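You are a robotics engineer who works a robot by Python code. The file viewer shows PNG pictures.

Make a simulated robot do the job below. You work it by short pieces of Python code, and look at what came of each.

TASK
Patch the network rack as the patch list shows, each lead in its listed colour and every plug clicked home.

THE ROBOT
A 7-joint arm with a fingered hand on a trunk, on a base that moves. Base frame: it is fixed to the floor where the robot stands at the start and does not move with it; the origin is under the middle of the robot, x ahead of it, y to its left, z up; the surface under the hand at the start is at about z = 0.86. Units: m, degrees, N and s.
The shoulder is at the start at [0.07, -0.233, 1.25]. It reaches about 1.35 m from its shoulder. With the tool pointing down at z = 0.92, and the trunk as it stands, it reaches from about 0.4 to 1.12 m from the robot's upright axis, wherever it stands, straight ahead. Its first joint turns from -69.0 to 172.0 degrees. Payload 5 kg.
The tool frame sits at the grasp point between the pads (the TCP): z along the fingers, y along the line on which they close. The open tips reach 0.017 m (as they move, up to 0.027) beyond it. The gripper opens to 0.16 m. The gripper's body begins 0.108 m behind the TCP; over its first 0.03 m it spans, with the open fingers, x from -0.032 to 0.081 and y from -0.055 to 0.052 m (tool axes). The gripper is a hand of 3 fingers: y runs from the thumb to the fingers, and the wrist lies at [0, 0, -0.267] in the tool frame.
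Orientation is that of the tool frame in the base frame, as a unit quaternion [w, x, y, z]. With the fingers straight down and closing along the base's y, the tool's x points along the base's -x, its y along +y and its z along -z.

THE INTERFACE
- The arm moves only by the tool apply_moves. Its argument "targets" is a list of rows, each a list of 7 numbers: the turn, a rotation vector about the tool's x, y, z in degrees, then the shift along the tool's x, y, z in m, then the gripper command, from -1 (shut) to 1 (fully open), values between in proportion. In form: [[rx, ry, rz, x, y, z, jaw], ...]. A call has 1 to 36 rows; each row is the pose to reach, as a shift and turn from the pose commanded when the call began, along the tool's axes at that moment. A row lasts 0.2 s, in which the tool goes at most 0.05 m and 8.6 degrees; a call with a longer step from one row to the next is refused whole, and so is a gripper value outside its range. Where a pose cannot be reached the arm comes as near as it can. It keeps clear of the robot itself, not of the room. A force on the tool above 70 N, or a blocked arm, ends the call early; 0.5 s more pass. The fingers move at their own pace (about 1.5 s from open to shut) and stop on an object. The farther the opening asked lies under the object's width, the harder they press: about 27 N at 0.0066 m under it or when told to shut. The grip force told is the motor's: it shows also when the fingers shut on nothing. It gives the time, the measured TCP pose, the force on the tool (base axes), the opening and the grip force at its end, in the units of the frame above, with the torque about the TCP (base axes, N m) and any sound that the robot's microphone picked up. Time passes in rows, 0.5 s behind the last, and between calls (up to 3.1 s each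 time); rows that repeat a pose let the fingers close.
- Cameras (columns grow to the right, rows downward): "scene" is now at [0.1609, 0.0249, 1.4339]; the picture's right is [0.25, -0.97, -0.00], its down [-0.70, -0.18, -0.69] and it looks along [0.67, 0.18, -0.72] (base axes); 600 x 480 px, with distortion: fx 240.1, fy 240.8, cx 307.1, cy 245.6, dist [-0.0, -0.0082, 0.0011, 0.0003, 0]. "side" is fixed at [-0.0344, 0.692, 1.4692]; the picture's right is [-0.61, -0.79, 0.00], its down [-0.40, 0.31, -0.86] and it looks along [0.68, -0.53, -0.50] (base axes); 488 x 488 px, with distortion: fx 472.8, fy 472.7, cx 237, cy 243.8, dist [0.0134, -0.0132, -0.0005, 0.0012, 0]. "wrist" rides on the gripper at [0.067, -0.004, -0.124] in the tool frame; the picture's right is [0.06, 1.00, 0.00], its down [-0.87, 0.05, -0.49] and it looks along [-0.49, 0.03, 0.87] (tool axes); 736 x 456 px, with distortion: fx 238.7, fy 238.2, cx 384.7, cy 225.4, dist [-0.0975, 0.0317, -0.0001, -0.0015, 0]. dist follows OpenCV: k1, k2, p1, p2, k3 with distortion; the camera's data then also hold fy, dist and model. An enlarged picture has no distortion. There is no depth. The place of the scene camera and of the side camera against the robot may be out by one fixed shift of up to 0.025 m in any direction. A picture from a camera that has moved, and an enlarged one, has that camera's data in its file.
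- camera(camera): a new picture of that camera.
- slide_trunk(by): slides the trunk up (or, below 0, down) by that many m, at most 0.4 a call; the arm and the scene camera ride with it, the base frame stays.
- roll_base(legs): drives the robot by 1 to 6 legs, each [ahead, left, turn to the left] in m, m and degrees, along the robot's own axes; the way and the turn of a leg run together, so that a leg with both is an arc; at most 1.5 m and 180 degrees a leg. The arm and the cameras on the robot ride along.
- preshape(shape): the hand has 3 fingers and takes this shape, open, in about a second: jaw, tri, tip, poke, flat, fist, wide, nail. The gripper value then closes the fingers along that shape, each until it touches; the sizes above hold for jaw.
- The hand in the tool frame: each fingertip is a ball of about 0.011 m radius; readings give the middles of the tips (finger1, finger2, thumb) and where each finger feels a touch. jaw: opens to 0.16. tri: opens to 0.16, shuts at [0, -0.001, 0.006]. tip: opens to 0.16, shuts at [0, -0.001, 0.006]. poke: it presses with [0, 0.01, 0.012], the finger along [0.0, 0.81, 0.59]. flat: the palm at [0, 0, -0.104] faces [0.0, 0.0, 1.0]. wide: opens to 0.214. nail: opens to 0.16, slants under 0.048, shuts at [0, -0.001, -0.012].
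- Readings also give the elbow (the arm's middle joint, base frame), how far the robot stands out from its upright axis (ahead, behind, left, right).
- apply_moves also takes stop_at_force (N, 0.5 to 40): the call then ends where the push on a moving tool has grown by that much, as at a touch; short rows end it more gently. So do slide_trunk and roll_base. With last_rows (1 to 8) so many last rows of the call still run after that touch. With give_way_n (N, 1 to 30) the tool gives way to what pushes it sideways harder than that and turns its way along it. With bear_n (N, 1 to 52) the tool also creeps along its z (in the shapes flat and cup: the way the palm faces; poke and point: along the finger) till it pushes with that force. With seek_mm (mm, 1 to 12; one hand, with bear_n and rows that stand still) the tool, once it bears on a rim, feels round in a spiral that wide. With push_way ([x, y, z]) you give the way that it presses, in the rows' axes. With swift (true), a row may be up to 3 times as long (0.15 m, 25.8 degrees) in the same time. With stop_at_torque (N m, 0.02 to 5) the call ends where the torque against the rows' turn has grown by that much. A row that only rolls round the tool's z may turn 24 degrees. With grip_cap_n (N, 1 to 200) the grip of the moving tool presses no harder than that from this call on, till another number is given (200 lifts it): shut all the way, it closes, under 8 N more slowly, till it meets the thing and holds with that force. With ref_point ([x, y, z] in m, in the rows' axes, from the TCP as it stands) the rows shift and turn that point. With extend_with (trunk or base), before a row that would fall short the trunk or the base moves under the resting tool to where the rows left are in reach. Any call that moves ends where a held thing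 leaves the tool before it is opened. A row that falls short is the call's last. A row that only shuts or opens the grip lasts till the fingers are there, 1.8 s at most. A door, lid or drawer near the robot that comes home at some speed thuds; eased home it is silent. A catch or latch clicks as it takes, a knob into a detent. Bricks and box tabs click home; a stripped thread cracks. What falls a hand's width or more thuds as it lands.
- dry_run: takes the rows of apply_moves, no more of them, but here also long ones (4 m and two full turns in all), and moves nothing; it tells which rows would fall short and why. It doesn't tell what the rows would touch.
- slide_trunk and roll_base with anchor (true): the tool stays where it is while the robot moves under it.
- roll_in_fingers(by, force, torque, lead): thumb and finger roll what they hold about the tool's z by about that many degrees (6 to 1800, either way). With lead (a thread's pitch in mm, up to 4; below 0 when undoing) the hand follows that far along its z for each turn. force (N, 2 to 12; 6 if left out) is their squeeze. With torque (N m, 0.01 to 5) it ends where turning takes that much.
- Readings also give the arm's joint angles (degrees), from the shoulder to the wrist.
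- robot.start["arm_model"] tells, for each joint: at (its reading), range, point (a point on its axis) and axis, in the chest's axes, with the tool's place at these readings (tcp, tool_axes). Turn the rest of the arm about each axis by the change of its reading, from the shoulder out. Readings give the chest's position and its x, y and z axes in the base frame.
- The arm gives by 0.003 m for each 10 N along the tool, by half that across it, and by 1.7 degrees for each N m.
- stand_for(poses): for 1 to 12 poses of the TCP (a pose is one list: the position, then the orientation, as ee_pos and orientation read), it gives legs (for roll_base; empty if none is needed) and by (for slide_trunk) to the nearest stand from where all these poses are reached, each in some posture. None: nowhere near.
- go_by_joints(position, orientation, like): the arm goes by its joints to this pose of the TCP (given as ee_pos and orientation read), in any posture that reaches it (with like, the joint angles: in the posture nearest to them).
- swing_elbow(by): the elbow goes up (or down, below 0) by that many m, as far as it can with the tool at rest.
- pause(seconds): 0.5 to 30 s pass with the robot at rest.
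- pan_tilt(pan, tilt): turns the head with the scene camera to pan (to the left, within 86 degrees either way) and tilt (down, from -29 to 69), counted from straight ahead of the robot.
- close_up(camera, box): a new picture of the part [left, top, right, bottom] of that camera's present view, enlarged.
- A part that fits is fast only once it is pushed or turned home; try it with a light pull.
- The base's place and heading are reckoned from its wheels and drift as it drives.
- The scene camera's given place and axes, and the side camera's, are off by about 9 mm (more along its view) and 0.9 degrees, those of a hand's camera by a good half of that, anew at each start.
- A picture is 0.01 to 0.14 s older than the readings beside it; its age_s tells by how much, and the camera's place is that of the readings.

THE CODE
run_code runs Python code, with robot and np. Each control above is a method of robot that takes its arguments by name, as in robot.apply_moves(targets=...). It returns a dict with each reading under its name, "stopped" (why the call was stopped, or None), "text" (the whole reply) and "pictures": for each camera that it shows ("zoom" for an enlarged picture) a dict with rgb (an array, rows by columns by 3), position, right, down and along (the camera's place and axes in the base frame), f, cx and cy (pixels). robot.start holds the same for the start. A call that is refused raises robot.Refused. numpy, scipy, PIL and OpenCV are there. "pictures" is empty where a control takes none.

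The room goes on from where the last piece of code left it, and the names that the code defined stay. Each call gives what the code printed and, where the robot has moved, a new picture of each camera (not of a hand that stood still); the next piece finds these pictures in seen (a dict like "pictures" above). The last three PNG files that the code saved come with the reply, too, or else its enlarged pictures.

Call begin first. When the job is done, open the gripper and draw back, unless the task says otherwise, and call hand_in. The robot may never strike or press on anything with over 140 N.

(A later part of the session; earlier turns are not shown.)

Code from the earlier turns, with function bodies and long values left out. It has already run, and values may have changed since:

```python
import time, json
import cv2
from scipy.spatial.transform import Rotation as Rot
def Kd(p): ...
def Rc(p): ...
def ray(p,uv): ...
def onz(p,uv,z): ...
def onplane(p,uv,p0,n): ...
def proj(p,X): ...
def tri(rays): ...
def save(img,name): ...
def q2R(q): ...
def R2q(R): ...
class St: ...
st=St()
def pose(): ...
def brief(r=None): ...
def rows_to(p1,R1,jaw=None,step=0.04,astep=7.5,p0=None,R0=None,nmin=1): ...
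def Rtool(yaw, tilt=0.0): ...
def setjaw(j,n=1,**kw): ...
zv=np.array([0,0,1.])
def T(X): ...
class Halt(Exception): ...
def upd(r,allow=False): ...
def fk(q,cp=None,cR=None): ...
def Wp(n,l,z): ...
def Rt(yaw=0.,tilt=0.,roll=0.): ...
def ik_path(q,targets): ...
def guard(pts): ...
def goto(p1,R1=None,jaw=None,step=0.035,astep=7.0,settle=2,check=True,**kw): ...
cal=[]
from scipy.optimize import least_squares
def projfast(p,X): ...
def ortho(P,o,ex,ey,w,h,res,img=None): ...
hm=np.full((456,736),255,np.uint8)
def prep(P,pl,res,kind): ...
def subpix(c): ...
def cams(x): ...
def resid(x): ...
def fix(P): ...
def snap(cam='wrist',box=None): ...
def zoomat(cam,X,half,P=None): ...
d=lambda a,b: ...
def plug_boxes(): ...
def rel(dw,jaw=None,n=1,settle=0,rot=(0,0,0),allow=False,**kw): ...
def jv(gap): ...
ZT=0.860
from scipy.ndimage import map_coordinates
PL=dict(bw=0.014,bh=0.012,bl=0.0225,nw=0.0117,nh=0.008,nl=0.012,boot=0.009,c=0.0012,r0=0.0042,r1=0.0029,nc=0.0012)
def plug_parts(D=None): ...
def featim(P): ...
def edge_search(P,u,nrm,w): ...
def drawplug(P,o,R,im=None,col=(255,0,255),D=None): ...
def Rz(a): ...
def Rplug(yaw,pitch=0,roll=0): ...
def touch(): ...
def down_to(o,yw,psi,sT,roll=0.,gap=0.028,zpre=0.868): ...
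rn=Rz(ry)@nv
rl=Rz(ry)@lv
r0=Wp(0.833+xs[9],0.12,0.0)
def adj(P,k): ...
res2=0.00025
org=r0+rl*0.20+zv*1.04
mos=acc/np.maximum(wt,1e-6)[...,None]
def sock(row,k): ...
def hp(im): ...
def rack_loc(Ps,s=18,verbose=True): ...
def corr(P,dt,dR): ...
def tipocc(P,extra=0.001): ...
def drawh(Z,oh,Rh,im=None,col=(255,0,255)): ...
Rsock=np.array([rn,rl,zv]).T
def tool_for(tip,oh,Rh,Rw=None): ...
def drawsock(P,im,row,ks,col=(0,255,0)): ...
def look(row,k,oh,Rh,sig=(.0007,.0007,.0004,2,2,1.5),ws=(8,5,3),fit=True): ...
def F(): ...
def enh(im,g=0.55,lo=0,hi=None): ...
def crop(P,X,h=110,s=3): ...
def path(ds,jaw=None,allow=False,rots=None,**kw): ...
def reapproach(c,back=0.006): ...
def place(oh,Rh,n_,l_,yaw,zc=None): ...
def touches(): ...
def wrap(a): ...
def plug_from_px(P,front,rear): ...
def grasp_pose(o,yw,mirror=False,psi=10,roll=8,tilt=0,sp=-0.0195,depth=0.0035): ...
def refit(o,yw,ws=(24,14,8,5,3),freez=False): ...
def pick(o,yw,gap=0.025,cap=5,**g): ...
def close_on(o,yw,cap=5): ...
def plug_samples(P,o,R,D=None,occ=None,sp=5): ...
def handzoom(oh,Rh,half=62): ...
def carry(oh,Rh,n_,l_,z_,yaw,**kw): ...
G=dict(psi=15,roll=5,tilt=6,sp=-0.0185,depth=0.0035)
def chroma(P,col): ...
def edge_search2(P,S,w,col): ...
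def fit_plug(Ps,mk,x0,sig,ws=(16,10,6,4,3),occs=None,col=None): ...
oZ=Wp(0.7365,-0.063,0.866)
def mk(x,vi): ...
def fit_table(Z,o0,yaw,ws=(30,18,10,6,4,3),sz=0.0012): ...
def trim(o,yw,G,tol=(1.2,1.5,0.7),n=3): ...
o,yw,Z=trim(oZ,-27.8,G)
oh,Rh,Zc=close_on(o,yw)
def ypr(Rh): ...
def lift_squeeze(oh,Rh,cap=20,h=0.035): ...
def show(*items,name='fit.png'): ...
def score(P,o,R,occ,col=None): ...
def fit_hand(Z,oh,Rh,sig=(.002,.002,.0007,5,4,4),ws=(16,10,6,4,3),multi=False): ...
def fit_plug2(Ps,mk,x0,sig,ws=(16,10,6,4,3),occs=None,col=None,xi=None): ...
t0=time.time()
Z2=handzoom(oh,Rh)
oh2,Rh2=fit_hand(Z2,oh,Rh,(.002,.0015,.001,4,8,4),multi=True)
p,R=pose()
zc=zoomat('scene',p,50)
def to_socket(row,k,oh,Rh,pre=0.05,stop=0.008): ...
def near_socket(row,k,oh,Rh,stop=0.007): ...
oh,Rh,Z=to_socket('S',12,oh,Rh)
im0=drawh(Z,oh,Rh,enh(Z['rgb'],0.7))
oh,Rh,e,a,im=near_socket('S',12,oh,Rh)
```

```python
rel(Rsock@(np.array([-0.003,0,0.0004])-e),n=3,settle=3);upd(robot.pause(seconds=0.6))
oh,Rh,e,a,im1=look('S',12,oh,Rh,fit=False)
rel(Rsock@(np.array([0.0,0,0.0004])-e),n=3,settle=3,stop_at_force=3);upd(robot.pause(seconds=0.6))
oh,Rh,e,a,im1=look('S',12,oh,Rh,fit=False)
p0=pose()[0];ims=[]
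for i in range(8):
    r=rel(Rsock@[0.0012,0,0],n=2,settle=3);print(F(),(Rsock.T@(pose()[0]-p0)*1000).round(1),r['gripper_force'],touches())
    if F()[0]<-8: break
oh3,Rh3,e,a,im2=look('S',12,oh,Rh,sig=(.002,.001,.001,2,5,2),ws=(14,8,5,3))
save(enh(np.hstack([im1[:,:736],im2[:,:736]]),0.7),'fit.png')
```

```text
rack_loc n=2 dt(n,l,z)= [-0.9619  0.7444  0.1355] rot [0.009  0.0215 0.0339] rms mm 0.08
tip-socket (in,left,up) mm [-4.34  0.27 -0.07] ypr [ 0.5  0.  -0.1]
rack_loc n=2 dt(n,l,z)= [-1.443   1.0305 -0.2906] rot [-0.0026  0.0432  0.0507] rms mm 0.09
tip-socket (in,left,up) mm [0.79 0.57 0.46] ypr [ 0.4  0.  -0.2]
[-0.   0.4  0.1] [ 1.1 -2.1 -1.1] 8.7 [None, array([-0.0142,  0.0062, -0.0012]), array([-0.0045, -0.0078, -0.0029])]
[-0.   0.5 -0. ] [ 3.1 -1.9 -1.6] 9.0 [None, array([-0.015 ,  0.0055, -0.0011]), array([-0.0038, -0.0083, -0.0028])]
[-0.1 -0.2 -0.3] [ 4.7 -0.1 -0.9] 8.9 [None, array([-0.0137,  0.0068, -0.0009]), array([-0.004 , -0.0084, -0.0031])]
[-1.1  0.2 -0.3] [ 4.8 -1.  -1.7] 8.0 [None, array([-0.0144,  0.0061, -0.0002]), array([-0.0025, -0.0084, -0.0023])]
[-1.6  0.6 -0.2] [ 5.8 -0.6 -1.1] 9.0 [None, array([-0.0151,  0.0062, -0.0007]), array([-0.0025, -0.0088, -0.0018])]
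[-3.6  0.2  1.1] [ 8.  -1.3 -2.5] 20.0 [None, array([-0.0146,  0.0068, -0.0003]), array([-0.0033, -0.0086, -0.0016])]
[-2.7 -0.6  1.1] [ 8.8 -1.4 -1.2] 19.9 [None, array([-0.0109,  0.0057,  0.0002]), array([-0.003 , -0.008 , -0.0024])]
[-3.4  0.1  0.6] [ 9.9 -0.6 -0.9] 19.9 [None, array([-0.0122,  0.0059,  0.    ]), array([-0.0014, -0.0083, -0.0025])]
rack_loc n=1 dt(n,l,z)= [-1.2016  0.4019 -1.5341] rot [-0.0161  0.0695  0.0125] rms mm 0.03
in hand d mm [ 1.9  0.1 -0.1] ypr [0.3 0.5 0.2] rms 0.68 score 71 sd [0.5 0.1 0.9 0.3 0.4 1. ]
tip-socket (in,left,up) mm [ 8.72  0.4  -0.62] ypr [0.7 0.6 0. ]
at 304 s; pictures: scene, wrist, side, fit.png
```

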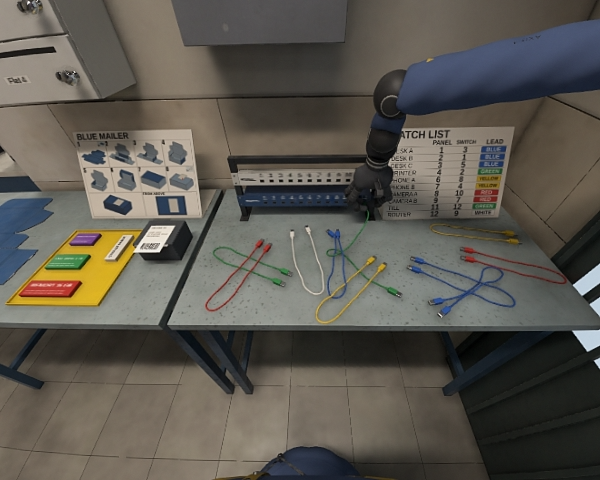

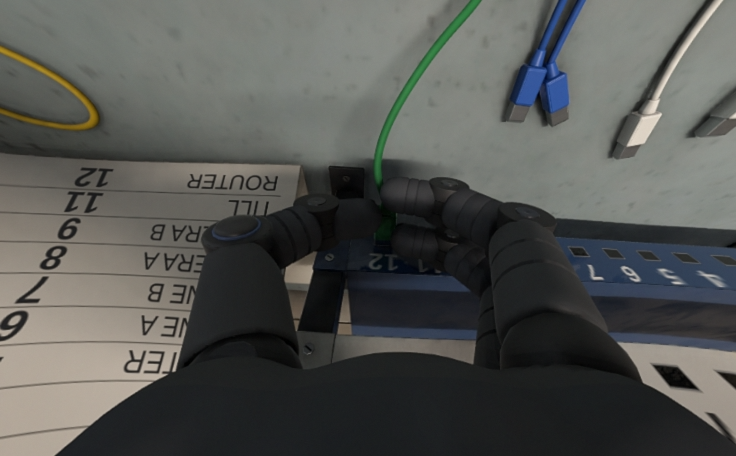

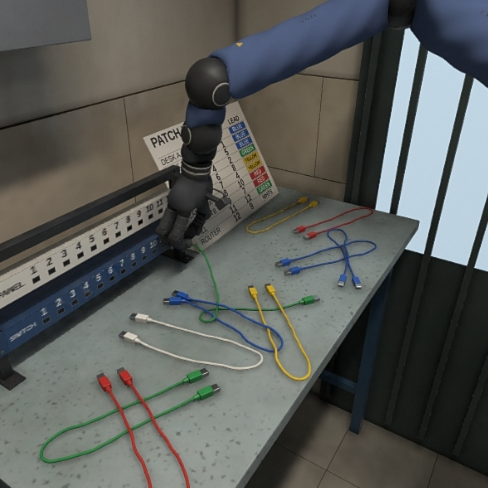

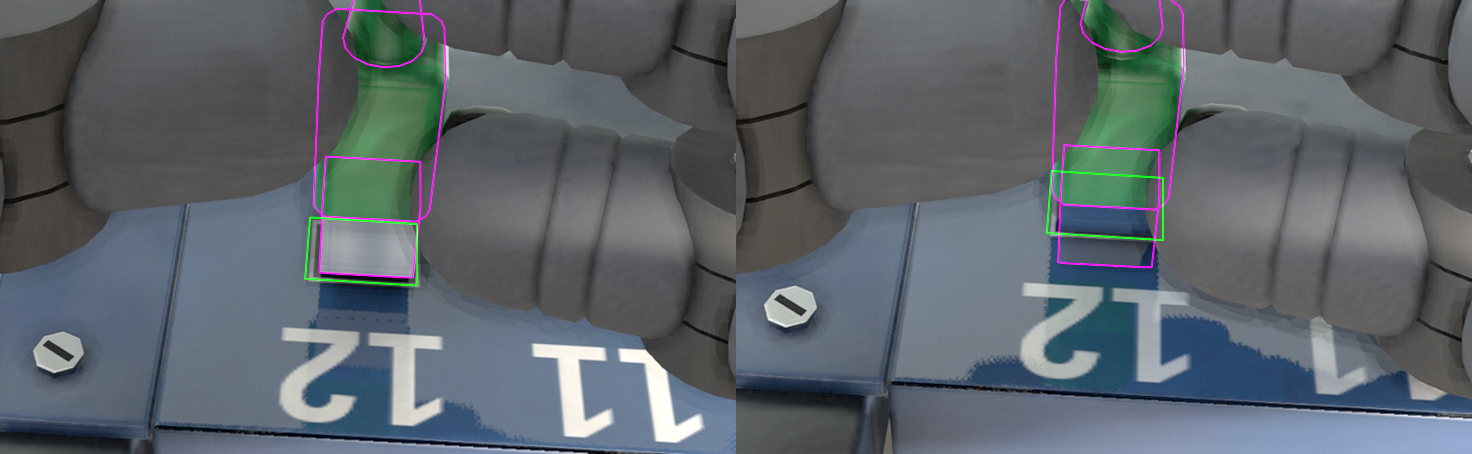

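```python
for i in range(8):
    r=rel(Rsock@[0.0012,0,0],n=2,settle=3);print(F(),(Rsock.T@np.array(r['moment'])).round(2),(Rsock.T@(pose()[0]-p0)*1000).round(1),r['gripper_force'],touches())
    if F()[0]<-14 or 'click' in r['text']: break
print(r['text'])
Z=zoomat('wrist',sock('S',12)-rn*0.008,62);zs=zoomat('scene',sock('S',12),50)
show(drawh(Z,oh3,Rh3,enh(Z['rgb'],0.7)),enh(zs['rgb'],0.7))
```

```text
[-6.7  0.9  0. ] [ 0.02 -0.02 -0.03] [10.3 -0.8 -0.4] 20.0 [None, array([-0.0125,  0.0054,  0.0004]), array([-0.0025, -0.0076, -0.0019])]
[-8.6 -0.4  1.2] [ 0.05 -0.06 -0.03] [10.1 -0.8 -1.9] 20.4 [None, array([-0.0121,  0.006 , -0.0001]), array([-0.0021, -0.0082, -0.0021])]
[-12.9  -1.6   0.4] [-0.   -0.03 -0.07] [10.5 -0.6 -1.7] 20.0 [None, array([-0.0116,  0.006 ,  0.0001]), array([-0.0021, -0.008 , -0.0011])]
[-13.7  -0.    0.6] [ 0.01 -0.04 -0.06] [12.1  0.1 -1.3] 19.6 [None, array([-0.0127,  0.0056, -0.0002]), array([-0.0013, -0.0082, -0.0019])]
[-12.8   0.6   1.9] [-0.01 -0.03  0.01] [12.6 -1.3 -0.7] 19.8 [None, array([-0.0137,  0.0064,  0.0005]), array([-0.0021, -0.0073, -0.0018])]
[-17.1   0.3   0.4] [-0.03 -0.08  0.  ] [13.  -1.3 -0.7] 19.8 [None, array([-0.0132,  0.0056,  0.0006]), array([-0.0023, -0.0079, -0.0033])]
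clock: 310.7
ee_pos: [0.7801, 0.2178, 0.9321]
orientation: [0.12, -0.165, 0.979, 0.015]
force: [-16.1, -5.3, 0.6]
mean force: [-16.29, -5.21, 0.41]
moment: [0.0, -0.08, 0.0]
finger_gap: 0.0
gripper_force: 19.8
shape: nail
fingertips: [[0.0155, 0.0051, -0.0113], [-0.0151, 0.0133, -0.0099], [-0.0003, -0.0147, -0.0138]]
touch: [-, [-0.0132, 0.0056, 0.0006], [-0.0023, -0.0079, -0.0033]]
joint angles: [112.8, 34.8, -120.0, 103.5, -65.0, 1.1, 67.5]
elbow: [0.5918, -0.1958, 1.4188]
joints allow a turn about the tool's z of: [110.0, -240.0]
trunk travel left (down, up): [-0.64, 0.3]
robot x, y, heading: [-0.074, 0.1297, 19.7]
stands out: [0.864, 0.28, 0.28, 0.628]
chest position: [-0.0704, 0.1231, 1.2502]
chest axes: [[0.9418, 0.336, -0.0032], [-0.336, 0.9419, 0.0036], [0.0043, -0.0023, 1.0]]
head pan, tilt: [0.1, 46.0]
stops so far: 1
at 311 s; pictures: scene, wrist, side, fit.png
```

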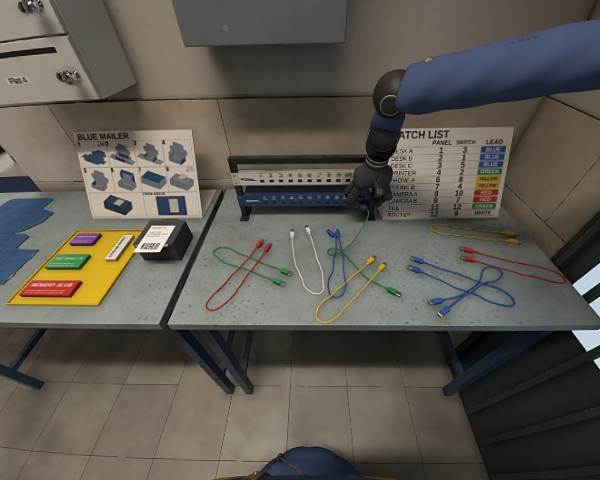

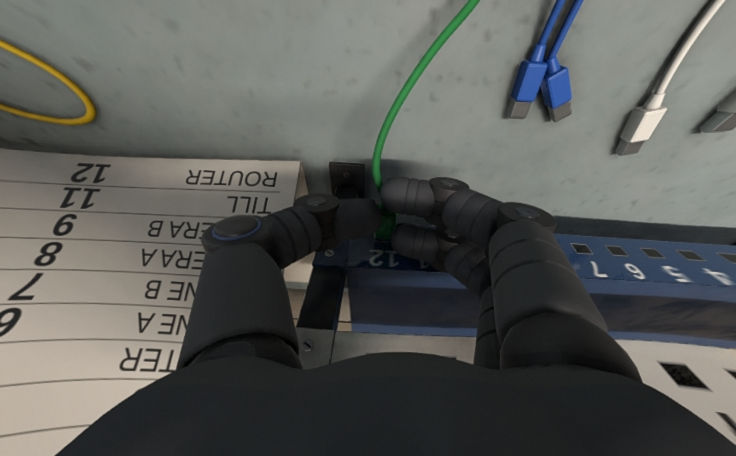

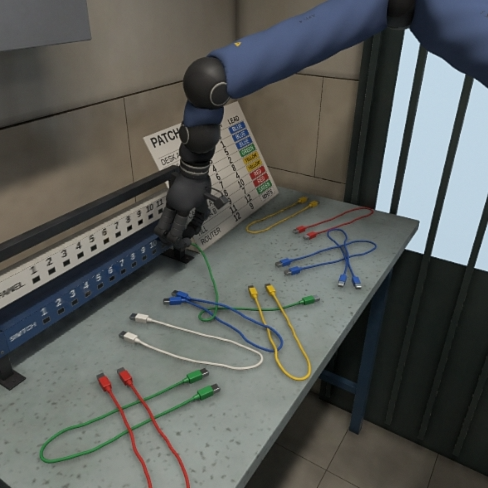

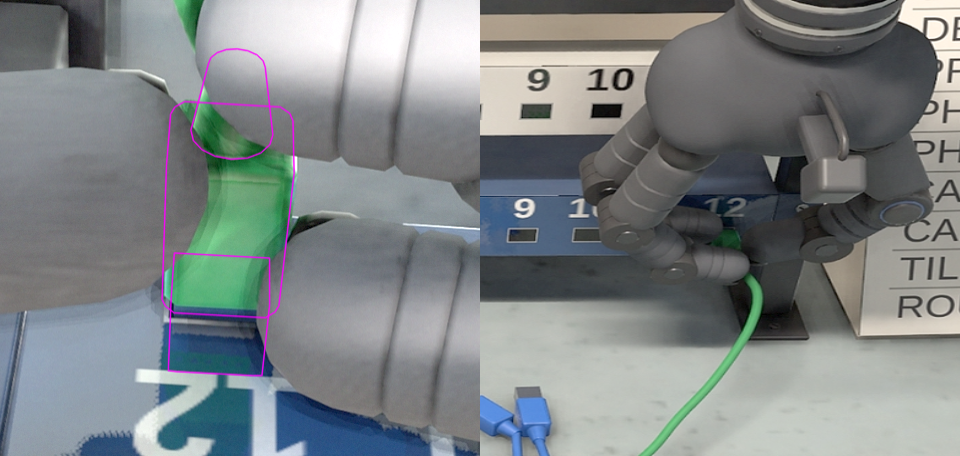

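```python
for i in range(8):
    r=rel(Rsock@[0.0012,0,0],n=2,settle=3);print(F(),(Rsock.T@np.array(r['moment'])).round(2),(Rsock.T@(pose()[0]-p0)*1000).round(1),r['gripper_force'],touches())
    if F()[0]<-26 or 'click' in r['text']: break
Z=zoomat('wrist',sock('S',12)-rn*0.008,62);zs=zoomat('scene',sock('S',12),50)
show(drawh(Z,oh3,Rh3,enh(Z['rgb'],0.7)),enh(zs['rgb'],0.7))
```

```text
>> heard: snap
[-10.    0.5   0.9] [-0.02 -0.03  0.02] [16.  -1.2 -0.6] 20.5 [None, array([-0.0131,  0.0066, -0.0002]), array([-0.002 , -0.0083, -0.0018])]
[-12.6   1.4   0. ] [-0.   -0.06 -0.04] [17.2 -1.6 -1.3] 20.3 [None, array([-0.0131,  0.0068,  0.0004]), array([-0.0023, -0.0075, -0.0023])]
[-14.9   1.2   0. ] [ 0.05 -0.03 -0.03] [17.3 -1.6 -1.2] 20.0 [None, array([-0.0131,  0.0064, -0.0004]), array([-0.0021, -0.0083, -0.0027])]
[-17.8   1.6   0.3] [ 0.04 -0.08 -0.04] [17.5 -1.6 -1.2] 19.8 [None, array([-0.0132,  0.0062, -0.0003]), array([-0.0016, -0.0085, -0.0024])]
[-21.2   1.6   0.2] [ 0.01 -0.08 -0.04] [17.7 -1.6 -0.6] 19.6 [array([ 0.0092,  0.0002, -0.0016]), array([-0.0131,  0.0056,  0.0001]), array([-0.0015, -0.0078, -0.0014])]
[-25.4   1.2   2. ] [ 0.05 -0.11 -0.02] [18.  -1.5 -1.1] 19.9 [array([ 0.0091, -0.0009, -0.0014]), array([-0.0135,  0.0061,  0.0003]), array([-0.0012, -0.0075, -0.0028])]
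[-32.2   1.    1. ] [ 0.03 -0.15 -0.02] [18.  -1.6 -1.1] 20.2 [array([ 0.0094,  0.0003, -0.0009]), array([-0.0132,  0.005 ,  0.0002]), array([-0.0004, -0.008 , -0.003 ])]
at 319 s; pictures: scene, wrist, side, fit.png
```

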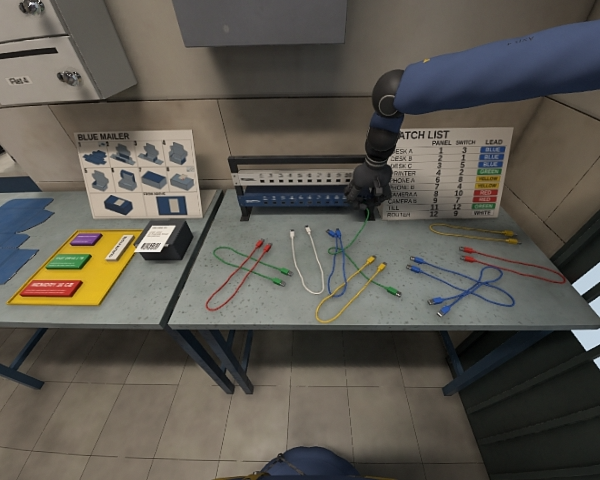

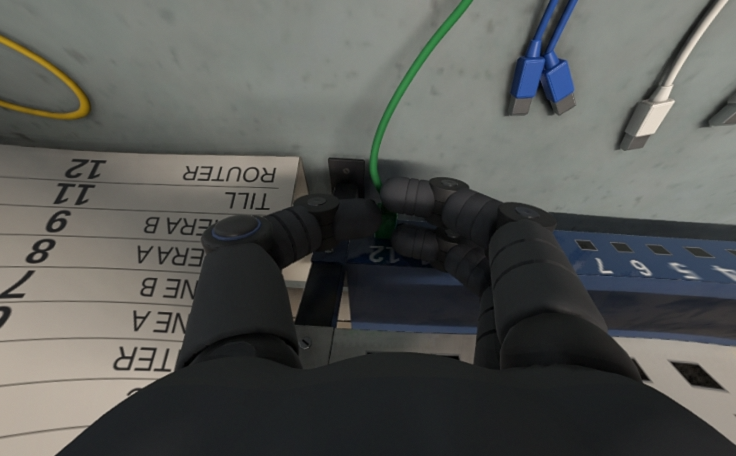

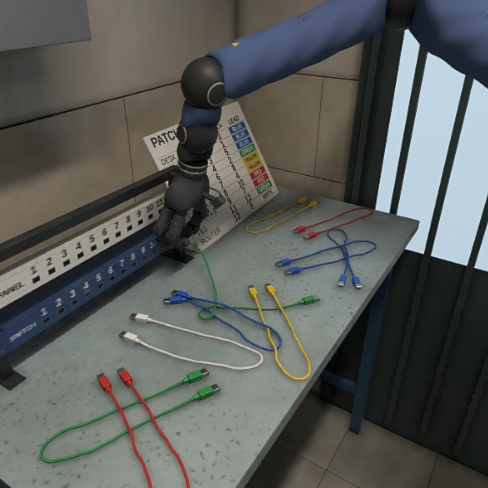

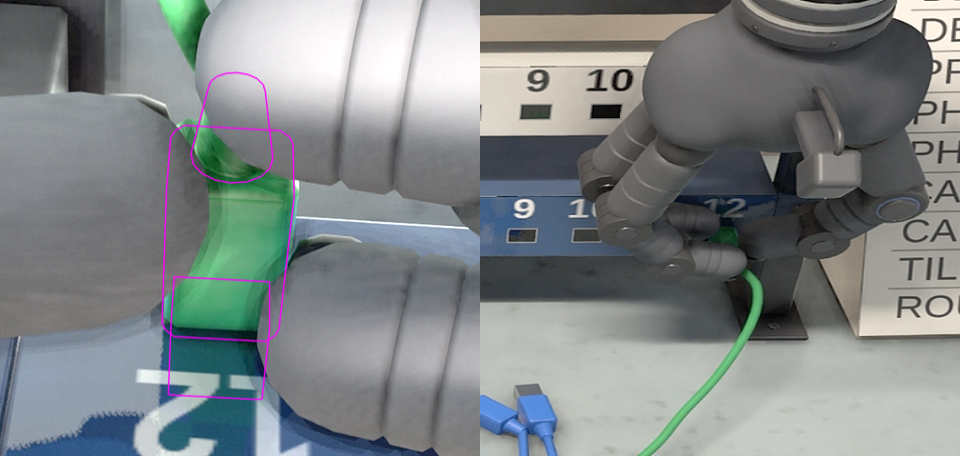

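```python
def relax(target=-1.0,n=6):
    for i in range(n):
        f=F()
        if abs(f[0]-target)<1.5: break
        rel(Rsock@[np.clip((f[0]-target)*0.0003,-0.005,0.002),0,0],n=2,settle=3)
    print('force',F())
relax(0);pa=pose()[0];relax(4,4);print('moved',(Rsock.T@(pose()[0]-pa)*1000).round(1));relax(0,2)
setjaw(jv(0.024),n=2);upd(robot.pause(seconds=1));print(st.r['fingertips'],touches(),F())
path([Rsock@[-0.002*i,0,0.004*i] for i in(1,2,3,5,8,11,11)]);upd(robot.pause(seconds=0.5))
Z=zoomat('wrist',sock('S',12)-rn*0.015,80);zs=zoomat('side',sock('S',12),41)
show(enh(Z['rgb'],0.7),enh(zs['rgb'],0.7))
```

```text
force [-0.3 -1.8 -1.1]
force [ 2.8 -1.1  0.4]
moved [ 1.4 -1.2 -1.5]
force [ 0.6 -0.5  1.7]
[[0.015, 0.0236, -0.0125], [-0.0149, 0.0232, -0.0123], [0.0005, -0.024, -0.0123]] [None, None, None] [ 0.1 -0.   0.1]
at 330 s; pictures: scene, wrist, side, fit.png
```

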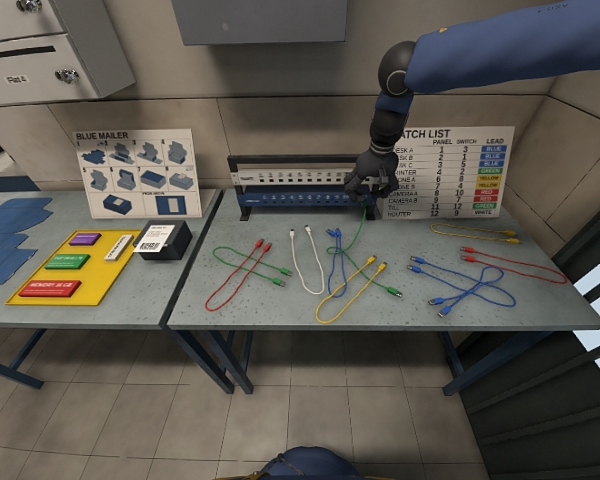

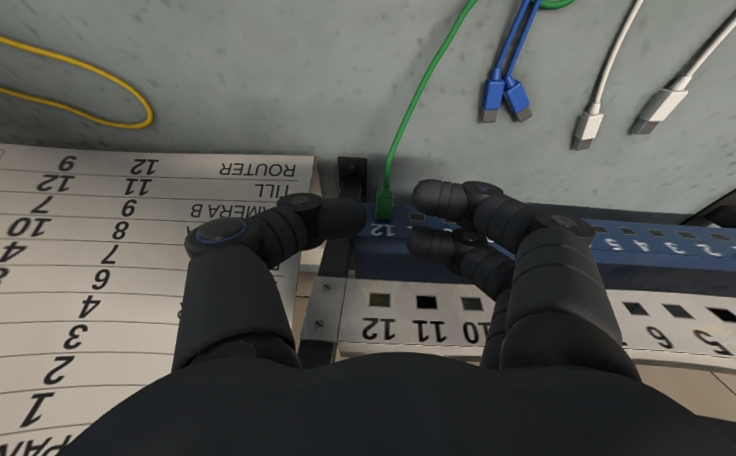

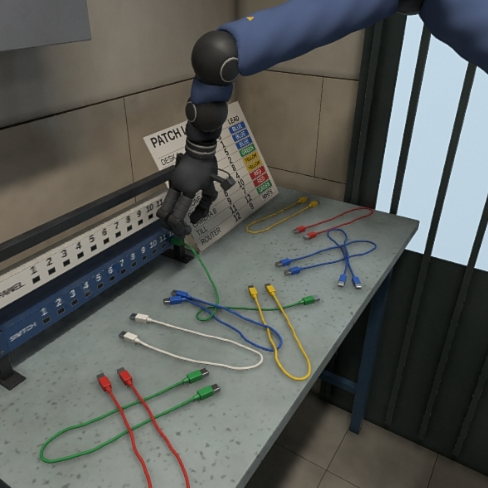

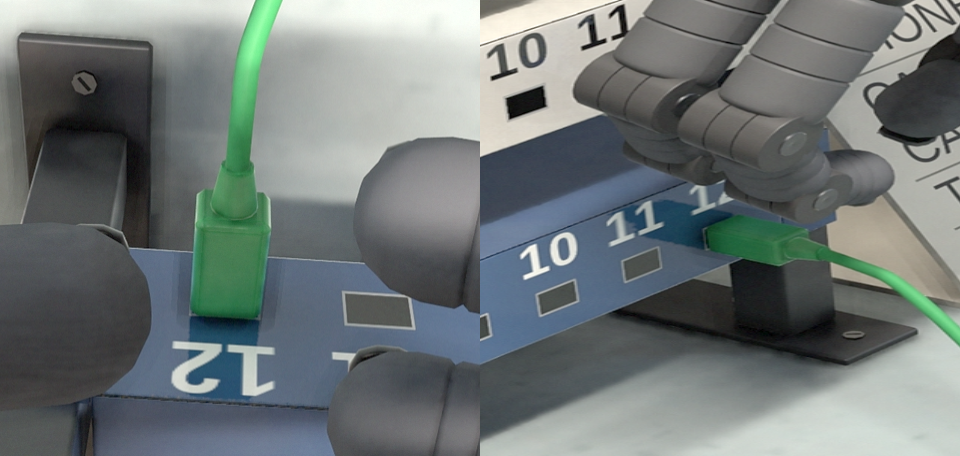

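```python
done={'S12':'green G2'}
goto(Wp(0.70,0.0,1.03),Rt(0,10),settle=0);goto(Wp(0.60,0.10,1.10),Rt(0),settle=1)
r=upd(robot.roll_base(legs=[[0,0.26,0],[0,0,-15]]));print(r['robot x, y, heading'],T(r['ee_pos']),T(r['elbow']))
upd(robot.pan_tilt(pan=-8,tilt=42))
def rack_update(obs):
    # obs: list of (P,dt,dR); shift/turn the rack model by the mean correction
    global org,r0,rn,rl,Rsock
    A_=[];b_=[]
    for P,dt,dR in obs:
        X=onplane(P,(P['rgb'].shape[1]/2,P['rgb'].shape[0]/2),r0,rn);d=dt+(dR-np.eye(3))@(X-P['position']);s=(X-r0)@rl
        A_+=[[1,0,0,-s],[0,1,0,0],[0,0,1,0]];b_+=list(Rsock.T@d)
    A_.append([0,0,0,0.02]);b_.append(0)
    y=np.linalg.lstsq(np.array(A_),np.array(b_),rcond=None)[0];print('rack update',y[:3]*1000,np.degrees(y[3]))
    Rr=Rz(-np.degrees(y[3]));sh=-Rsock@y[:3];org=r0+Rr@(org-r0)+sh;r0=r0+sh*[1,1,0];rn=Rr@rn;rl=Rr@rl;Rsock=np.array([rn,rl,zv]).T
RV=[]
for l_ in(0.25,0.13,0.02):
    goto(Wp(0.72,l_,0.97),Rt(0,22),jaw=1,settle=4);upd(robot.pause(seconds=0.7))
    RV.append(zoomat('wrist',Wp(0.836,l_,0.97),130));print(st.r['joint angles'],T(st.r['elbow']))
save(np.vstack([ortho(P,org,-rl,-zv,1600,560,res2)[::2,::2] for P in RV]+[mos[::2,::2]]),'fit.png')
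```

```text
[-0.1614, 0.3719, 5.2] [0.5661 0.2053 1.1011] [ 0.3283 -0.1432  1.572 ]
[118.5, 17.8, -119.3, 113.0, -57.4, -4.4, 79.2] [ 0.4194 -0.0922  1.494 ]
[119.7, 28.6, -123.4, 113.9, -55.1, -4.0, 68.1] [ 0.3575 -0.1818  1.4844]
[118.6, 39.3, -123.2, 112.3, -56.5, -4.1, 56.6] [ 0.2946 -0.2597  1.451 ]
at 347 s; pictures: scene, wrist, side, fit.png
```

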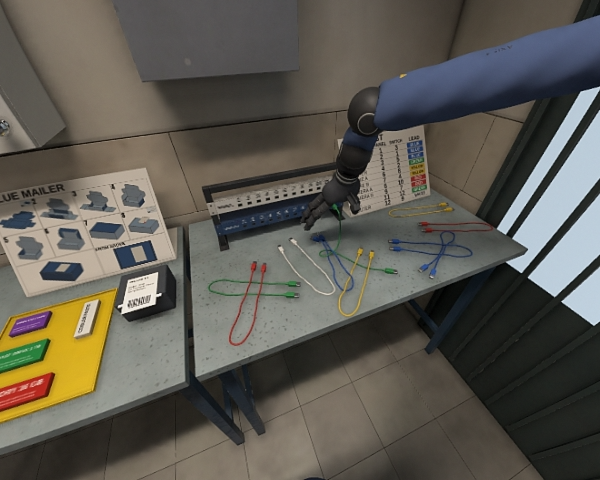

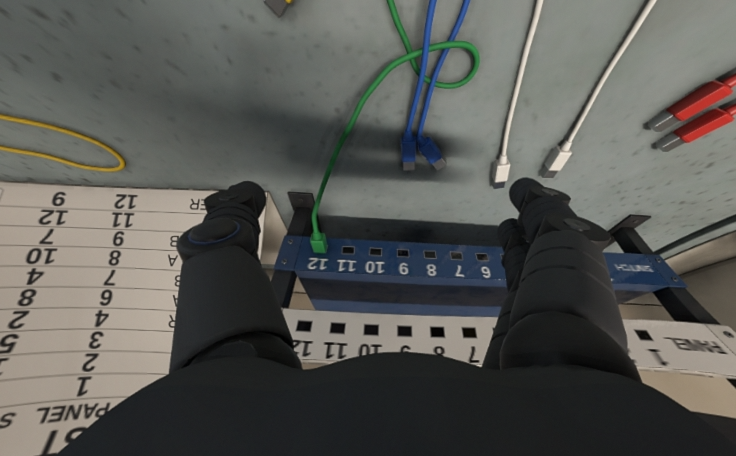

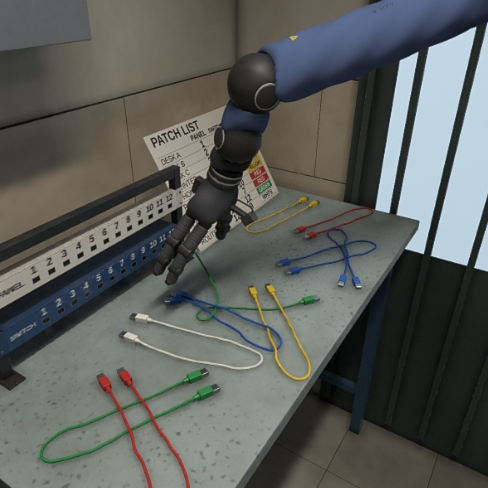

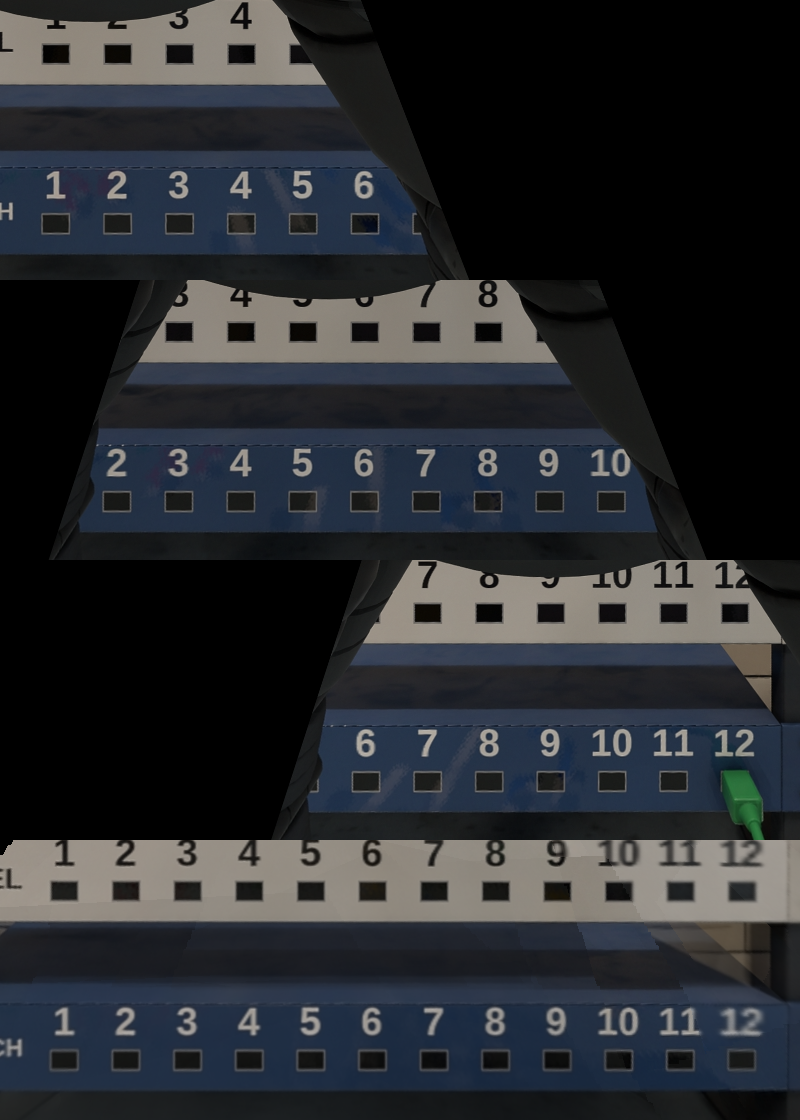

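```python
for l_ in(0.0,0.12,0.24):
    goto(Wp(0.73,l_,1.04),Rt(0,22),jaw=1,settle=4);upd(robot.pause(seconds=0.7))
    RV.append(zoomat('wrist',Wp(0.836,l_,0.99),130))
org=org+rl*0.004
for it in range(2):
    obs=[(P,*rack_loc([P],s=20)) for P in RV];rack_update(obs)
obs=[(P,*rack_loc([P],s=20,verbose=False)) for P in RV]
org=org+zv*res2*40
acc=np.zeros((600,1600,3));wt=np.zeros((600,1600))
for P,dt,dR in obs:
    Q=corr(P,dt,dR);im=ortho(Q,org,-rl,-zv,1600,600,res2).astype(float)
    Pw=dict(Q);Pw.update({k:cal[0][0][k] for k in('f','fy','cx','cy','dist')})
    m=(ortho(Pw,org,-rl,-zv,1600,600,res2,img=hm)>250)&(ortho(Q,org,-rl,-zv,1600,600,res2,img=np.full(P['rgb'].shape[:2],255,np.uint8))>250)
    w=cv2.GaussianBlur(cv2.erode(m.astype(np.float32),np.ones((31,31))),(0,0),6)*m
    acc+=im*w[...,None];wt+=w
old=np.vstack([mos[:1].repeat(40,0),mos]);mos2=(acc+old*0.002)/(wt+0.002)[...,None]
mos2[440:,1420:1560]=np.roll(mos2,int(round(123.2)),1)[440:,1420:1560]
save(mos2,'mos.png')
```

```text
rack_loc n=18 dt(n,l,z)= [ 0.5119 -0.0267  1.1909] rot [ 0.0117 -0.0517 -0.016 ] rms mm 0.05
rack_loc n=28 dt(n,l,z)= [0.5676 0.5516 0.3384] rot [-0.0471 -0.0137 -0.093 ] rms mm 0.06
rack_loc n=24 dt(n,l,z)= [-0.489   0.9614  1.1531] rot [ 0.0175  0.0521 -0.0798] rms mm 0.08
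rack_loc n=25 dt(n,l,z)= [-0.8764  1.5161  0.1801] rot [-0.0374  0.1253 -0.0702] rms mm 0.09
rack_loc n=36 dt(n,l,z)= [-1.4058 -0.2403 -0.5554] rot [ 0.0115  0.0758 -0.1898] rms mm 0.06
rack_loc n=26 dt(n,l,z)= [-1.1492 -0.8058  0.757 ] rot [-0.0112  0.1131 -0.1594] rms mm 0.05
rack update [-0.6154 -0.0466  0.3211] -0.14535144127841326
rack_loc n=18 dt(n,l,z)= [ 0.8535 -0.2673  0.8553] rot [-0.0042 -0.0581  0.0654] rms mm 0.05
rack_loc n=28 dt(n,l,z)= [1.1436 0.1251 0.0234] rot [-0.0538 -0.0175  0.0297] rms mm 0.06
rack_loc n=24 dt(n,l,z)= [0.2906 0.7198 0.7883] rot [-0.0019  0.0278  0.0044] rms mm 0.07
rack_loc n=25 dt(n,l,z)= [-0.0601  1.22   -0.1199] rot [-0.0564  0.1091  0.0344] rms mm 0.08
rack_loc n=36 dt(n,l,z)= [-0.8149 -0.6654 -0.9132] rot [ 0.0069  0.0639 -0.0584] rms mm 0.05
rack_loc n=26 dt(n,l,z)= [-0.7871 -1.1647  0.4262] rot [-0.0239  0.1109 -0.0427] rms mm 0.05
rack update [-0.0206  0.0085  0.0081] -0.02973352604242164
at 355 s; pictures: scene, wrist, side, mos.png
```

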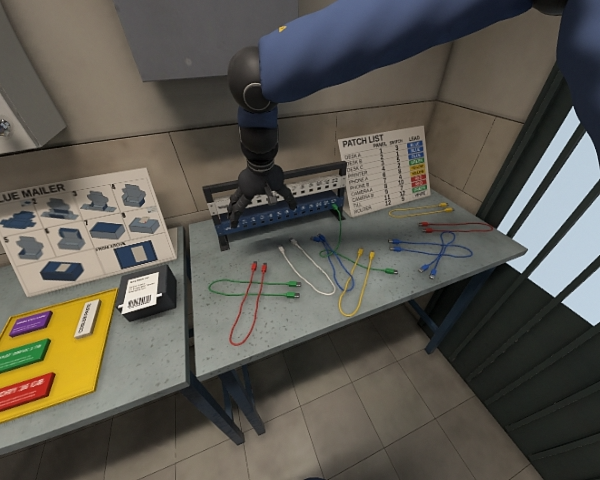

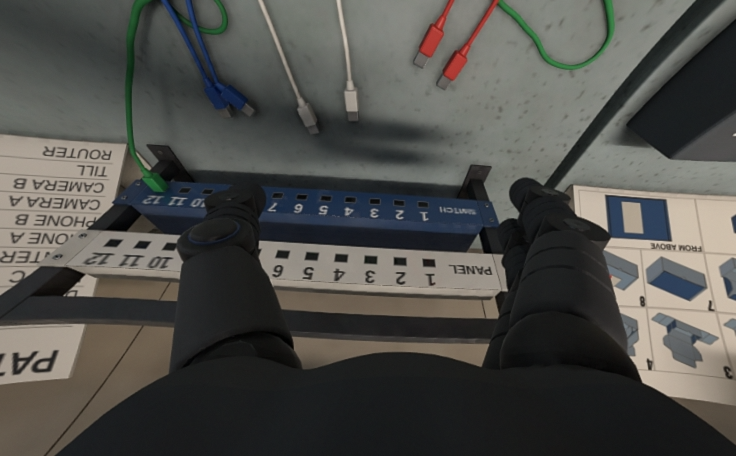

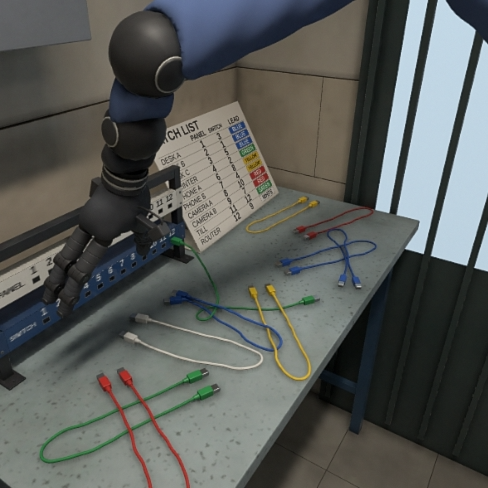

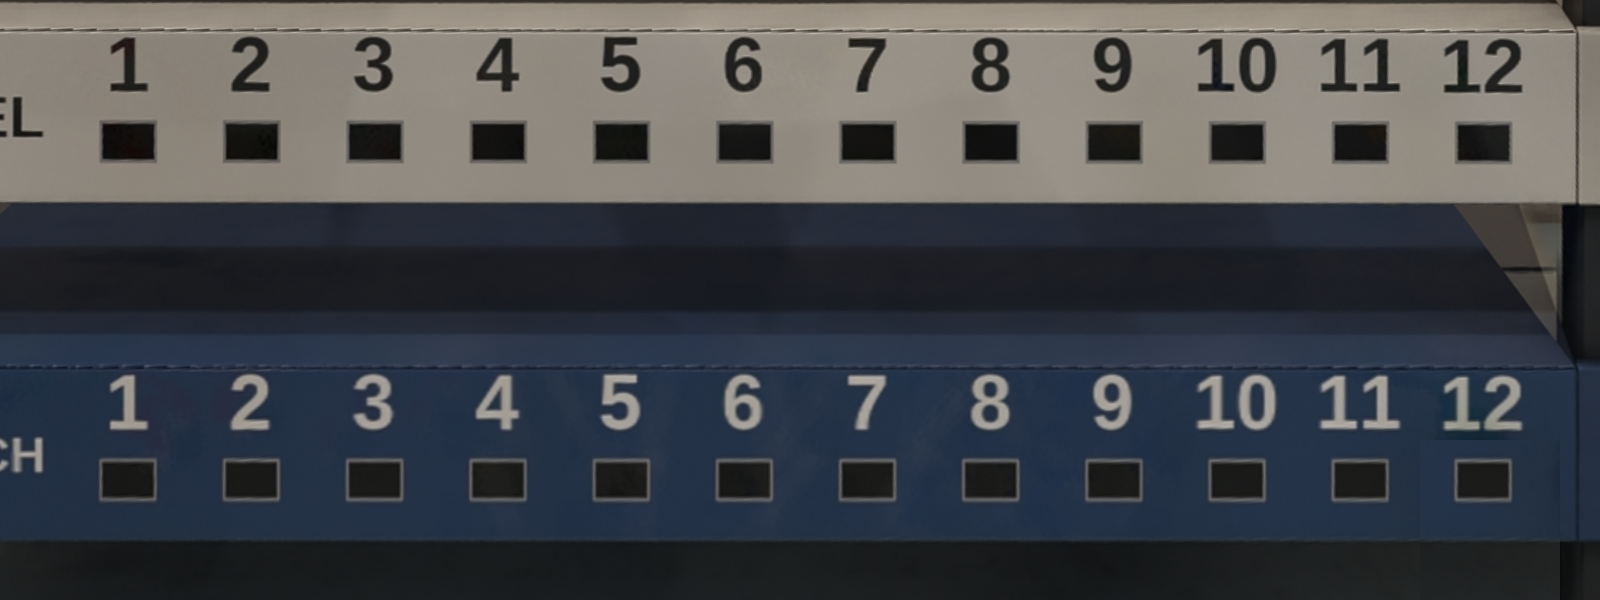

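```python
mos=mos2;mosg=hp(mos)
SC={}
for row,v in(('S',480),('P',142)):
    for k in range(1,13):
        u=int(round(128+123.2*(k-1)));g=mosg;t=g[v-28:v+29,u-36:u+37][::-1,::-1].copy()
        q=subpix(cv2.matchTemplate(g[v-34:v+35,u-42:u+43],t,cv2.TM_CCOEFF_NORMED));SC[row,k]=(u+(q[1]-6)/2,v+(q[0]-6)/2)
print({k:np.round(v,1).tolist() for k,v in SC.items() if k[1] in(1,6,11)})
def sock(row,k): return org-rl*res2*SC[row,k][0]-zv*res2*SC[row,k][1]
PATCH=[(int(128+123.2*k),v,hw,hh) for k in range(12) for v,hw,hh in((480,36,28),(404,30 if k<9 else 46,32),(142,36,28),(66,30 if k<9 else 46,31))]
def rack_loc(Ps,s=18,verbose=True):
    obs=[];P0=Ps[0]
    for P in Ps:
        g=hp(ortho(P,org,-rl,-zv,1600,600,res2));H,W_=P['rgb'].shape[:2]
        m=ortho(P,org,-rl,-zv,1600,600,res2,img=np.full((H,W_),255,np.uint8))>250
        for u,v,hw,hh in PATCH:
            if not m[v-hh:v+hh+1,u-hw:u+hw+1].all(): continue
            c=cv2.matchTemplate(g[v-hh-s:v+hh+s+1,u-hw-s:u+hw+s+1],mosg[v-hh:v+hh+1,u-hw:u+hw+1],cv2.TM_CCOEFF_NORMED)
            q=subpix(c)
            if q is None or q[2]<0.75: continue
            Xs=org-rl*res2*(u+q[1]-s)-zv*res2*(v+q[0]-s);Xt=org-rl*res2*u-zv*res2*v
            obs.append((Xs-P['position'],Xt,q[2]))
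    if len(obs)<1:
        print('rack_loc: no match');return np.zeros(3),np.eye(3)
    V=np.array([o[0] for o in obs]);Xt=np.array([o[1] for o in obs])
    def res(y):
        C=P0['position']+y[:3]*0.001;w=V@Rot.from_rotvec(y[3:]*0.002).as_matrix().T
        X=C+w*(((r0-C)@rn)/(w@rn))[:,None];e=np.c_[(X-Xt)@rl,(X-Xt)@zv].ravel()/0.00012
        return np.r_[np.sign(e)*np.sqrt(4*np.log1p(e*e/4)),y]
    so=least_squares(res,np.zeros(6));y=so.x
    if verbose: print('rack n=%d dt'%len(obs),T(y[:3]).round(1),'rms %.2f'%(np.sqrt(np.mean(so.fun[:-6]**2))*0.12),end=' | ')
    return y[:3]*0.001,Rot.from_rotvec(y[3:]*0.002).as_matrix()
goto(Wp(0.66,0.05,1.04),Rt(10),jaw=jv(0.06),settle=0);print(T(st.r['elbow']))
goto(Wp(0.65,-0.15,1.0),Rt(45),settle=0);print(T(st.r['elbow']),st.r['joint angles'])
goto(Wp(0.66,-0.29,0.95),Rt(80),settle=3);print(T(st.r['elbow']),st.r['joint angles'])
```

```text
{('S', 1): [127.5, 479.4], ('S', 6): [743.8, 479.6], ('S', 11): [1359.6, 479.8], ('P', 1): [127.8, 141.1], ('P', 6): [744.4, 141.8], ('P', 11): [1360.0, 142.2]}
[ 0.3204 -0.1948  1.5164]
[ 0.2485 -0.2722  1.4824] [125.5, 42.2, -133.0, 98.1, -69.1, 22.7, -8.3]
[ 0.2408 -0.305   1.4272] [119.1, 46.8, -133.1, 84.6, -70.9, 20.8, -60.0]
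at 361 s; pictures: scene, wrist, side
```

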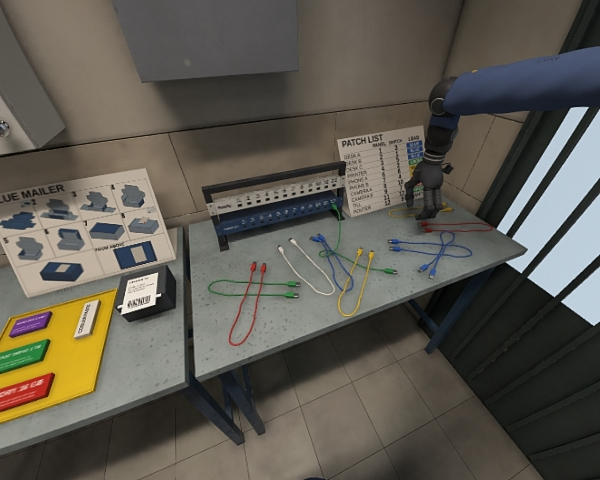

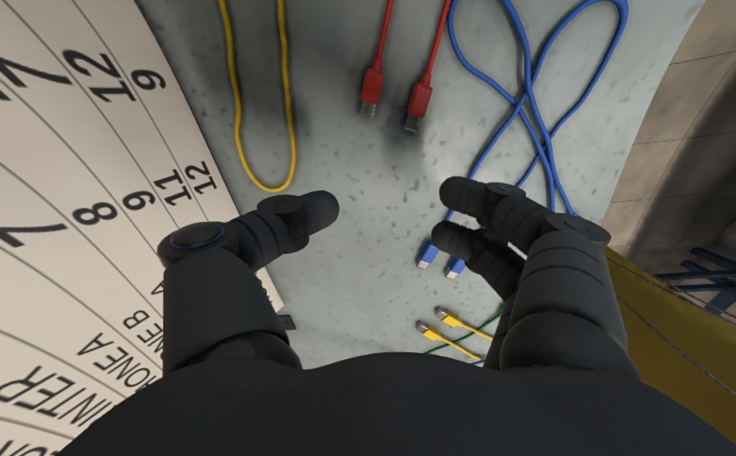

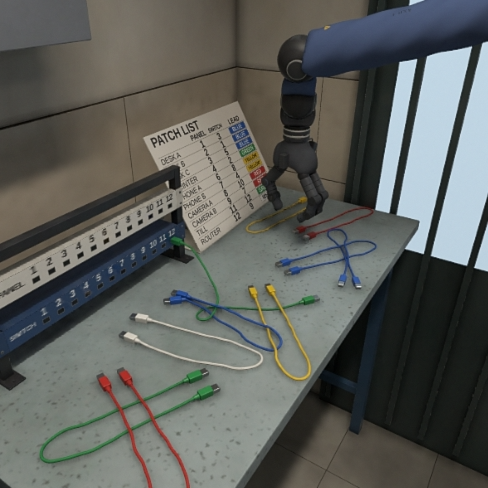

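```python
G=dict(psi=3,roll=4,tilt=8,sp=-0.0175,depth=0.003)
def fit_table(Z,o0,yaw,ws=(30,18,10,6,4,3),sz=0.0012,multi=False):
    def mk(x,vi): return np.array([x[0],x[1],x[3]]),Rplug(x[2],x[4],x[5]),None
    occ=tipocc(Z);x0=np.array([o0[0],o0[1],yaw,ZT+PL['bh']/2,0,0]);sig=[.006,.006,10,sz,0.3,0.3];starts=[x0]
    if multi:
        rng=np.random.default_rng(1);C=x0+rng.normal(size=(300,6))*[.003,.003,6,0,0,0]
        sc=[score(Z,*mk(c,0)[:2],occ) for c in C];starts+=[C[i] for i in np.argsort(sc)[-3:]]
    best=None
    for j,s0 in enumerate(starts):
        x,rms,sd=fit_plug2([Z],mk,x0,sig,ws if j==0 else (12,8,5,3),[occ],xi=s0);sc=score(Z,*mk(x,0)[:2],occ)
        if best is None or sc>best[0]: best=(sc,x,rms)
    sc,x,rms=best
    o,R,_=mk(x,0);print('plug',T(o),'yaw %.1f rms %.2f sc %.0f dz %.1f'%(x[2],rms,sc,(x[3]-ZT-PL['bh']/2)*1000),end=' | ');return o,x[2]
def refit(o,yw,ws=(24,14,8,5,3),multi=False):
    Z=zoomat('wrist',o-0.008*Rplug(yw)[:,0],62);o,yw=fit_table(Z,o,yw,ws,multi=multi);return o,yw,Z
def pick(o,yw,G,gap=0.024):
    p,R=grasp_pose(o,yw,**G);p0,_=pose()
    goto([p[0],p[1],max(p[2]+0.03,min(p0[2],p[2]+0.06))],R,jaw=jv(gap),settle=2,grip_cap_n=5)
    goto(p+[0,0,0.014],R,step=0.015,settle=3,stop_at_force=3);upd(robot.pause(seconds=1))
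    o,yw,Z=refit(o,yw,multi=True)
    p,R=grasp_pose(o,yw,**G);d=p-Z['tp']
    rot=np.degrees(Rot.from_matrix(R@Z['tR'].T).as_rotvec());print('rot',rot.round(1))
    if np.linalg.norm(rot)>12 or np.linalg.norm(d[:2])>0.01: raise Halt('fit jumped')
    path([d*[.6,.6,.2],d*[1,1,.4]]+[d*[1,1,f] for f in(.55,.7,.8,.9,1,1,1)],rots=[rot*.6]+[rot]*8,stop_at_force=2);upd(robot.pause(seconds=0.6))
    return trim(o,yw,G,n=2)
def close_on(o,yw,cap=5):
    setjaw(-1,n=1,grip_cap_n=cap);upd(robot.pause(seconds=1.5));print('grip',st.r['gripper_force'],st.r['fingertips'],touches())
    Z=zoomat('wrist',o-0.008*Rplug(yw)[:,0],62)
    oh,Rh=Z['tR'].T@(o-Z['tp']),Z['tR'].T@Rplug(yw)
    oh,Rh=fit_hand(Z,oh,Rh,(.002,.002,.0005,7,2,2),multi=True);return oh,Rh,Z
def inplug(oh,Rh): return [None if t is None else (Rh.T@(t-oh)*1000).round(1).tolist() for t in touches()]
def lift_squeeze(oh,Rh,cap=12,h=0.035):
    rel([0,0,h],n=6,settle=1);setjaw(-1,n=2,grip_cap_n=cap);upd(robot.pause(seconds=1.5));print('grip',st.r['gripper_force'],st.r['fingertips'],touches())
    if sum(t is not None for t in touches())<2: raise Halt('nothing held')
    Z=handzoom(oh,Rh);oh,Rh=fit_hand(Z,oh,Rh,(.002,.0015,.001,4,7,3),multi=True);print('oh',(oh*1000).round(1),'psi,tilt,roll',ypr(Rh),'contacts on plug',inplug(oh,Rh));return oh,Rh,Z
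def grab(o,yw,G,cap=12):
    o,yw,Z=pick(o,yw,G);im0=drawplug(Z,o,Rplug(yw),enh(Z['rgb'],0.7))
    st.oh,st.Rh,Zc=close_on(o,yw);im1=drawh(Zc,st.oh,st.Rh,enh(Zc['rgb'],0.7));show(im0,im1)
    st.oh,st.Rh,Z2=lift_squeeze(st.oh,st.Rh,cap)
    show(im0,im1,drawh(Z2,st.oh,st.Rh,enh(Z2['rgb'],0.7)))
st.col='red'
W=snap();o,yw=plug_from_px(W,(417,115),(422,87));o,yw,Z0=refit(o,yw,multi=True)
grab(o,yw,G)
```

```text
plug [ 0.631  -0.3339  0.8683] yaw 68.2 rms 0.59 sc 202 dz 2.3 | plug [ 0.6313 -0.3334  0.866 ] yaw 68.2 rms 0.95 sc 163 dz 0.0 | rot [-0.1  0.2  0.1]
plug [ 0.6318 -0.3338  0.866 ] yaw 68.3 rms 0.80 sc 175 dz -0.0 |   grasp err (fwd,left,up) mm [-1.3 -1.1 -0.5] [None, None, None]
plug [ 0.6303 -0.3338  0.8651] yaw 68.4 rms 0.78 sc 176 dz -0.9 |   grasp err (fwd,left,up) mm [-0.2 -0.2 -0.5] [None, None, None]
grip 4.6 [[0.0157, 0.0105, -0.0116], [-0.0156, 0.0114, -0.0112], [-0.0003, -0.0171, -0.0128]] [array([ 0.0091,  0.004 , -0.0014]), array([-0.0104,  0.0047, -0.0018]), array([-0.0032, -0.0086, -0.0057])]
in hand d mm [-1.1 -1.9 -0.4] ypr [-2.5 -0.8 -1.4] rms 0.66 score 100 sd [0.2 0.  0.4 0.1 0.4 0.6]
grip 11.7 [[0.0157, 0.0105, -0.0116], [-0.0148, 0.0134, -0.0108], [-0.0003, -0.0154, -0.0129]] [array([ 0.009 ,  0.0036, -0.0024]), array([-0.0097,  0.0047, -0.0025]), array([-0.0041, -0.0078, -0.0024])]
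in hand d mm [-0.4  0.5  0.6] ypr [ 1.3 -2.4 -2.7] rms 0.62 score 107 sd [0.3 0.  0.6 0.1 0.4 0.6]
oh [-24.9  -1.4   5.2] psi,tilt,roll [ 3.3 11.6 -0. ] contacts on plug [[-35.0, 3.0, 0.7], [-16.8, 5.2, 4.5], [-21.5, -7.6, 3.3]]
at 379 s; pictures: scene, wrist, side, fit.png
```

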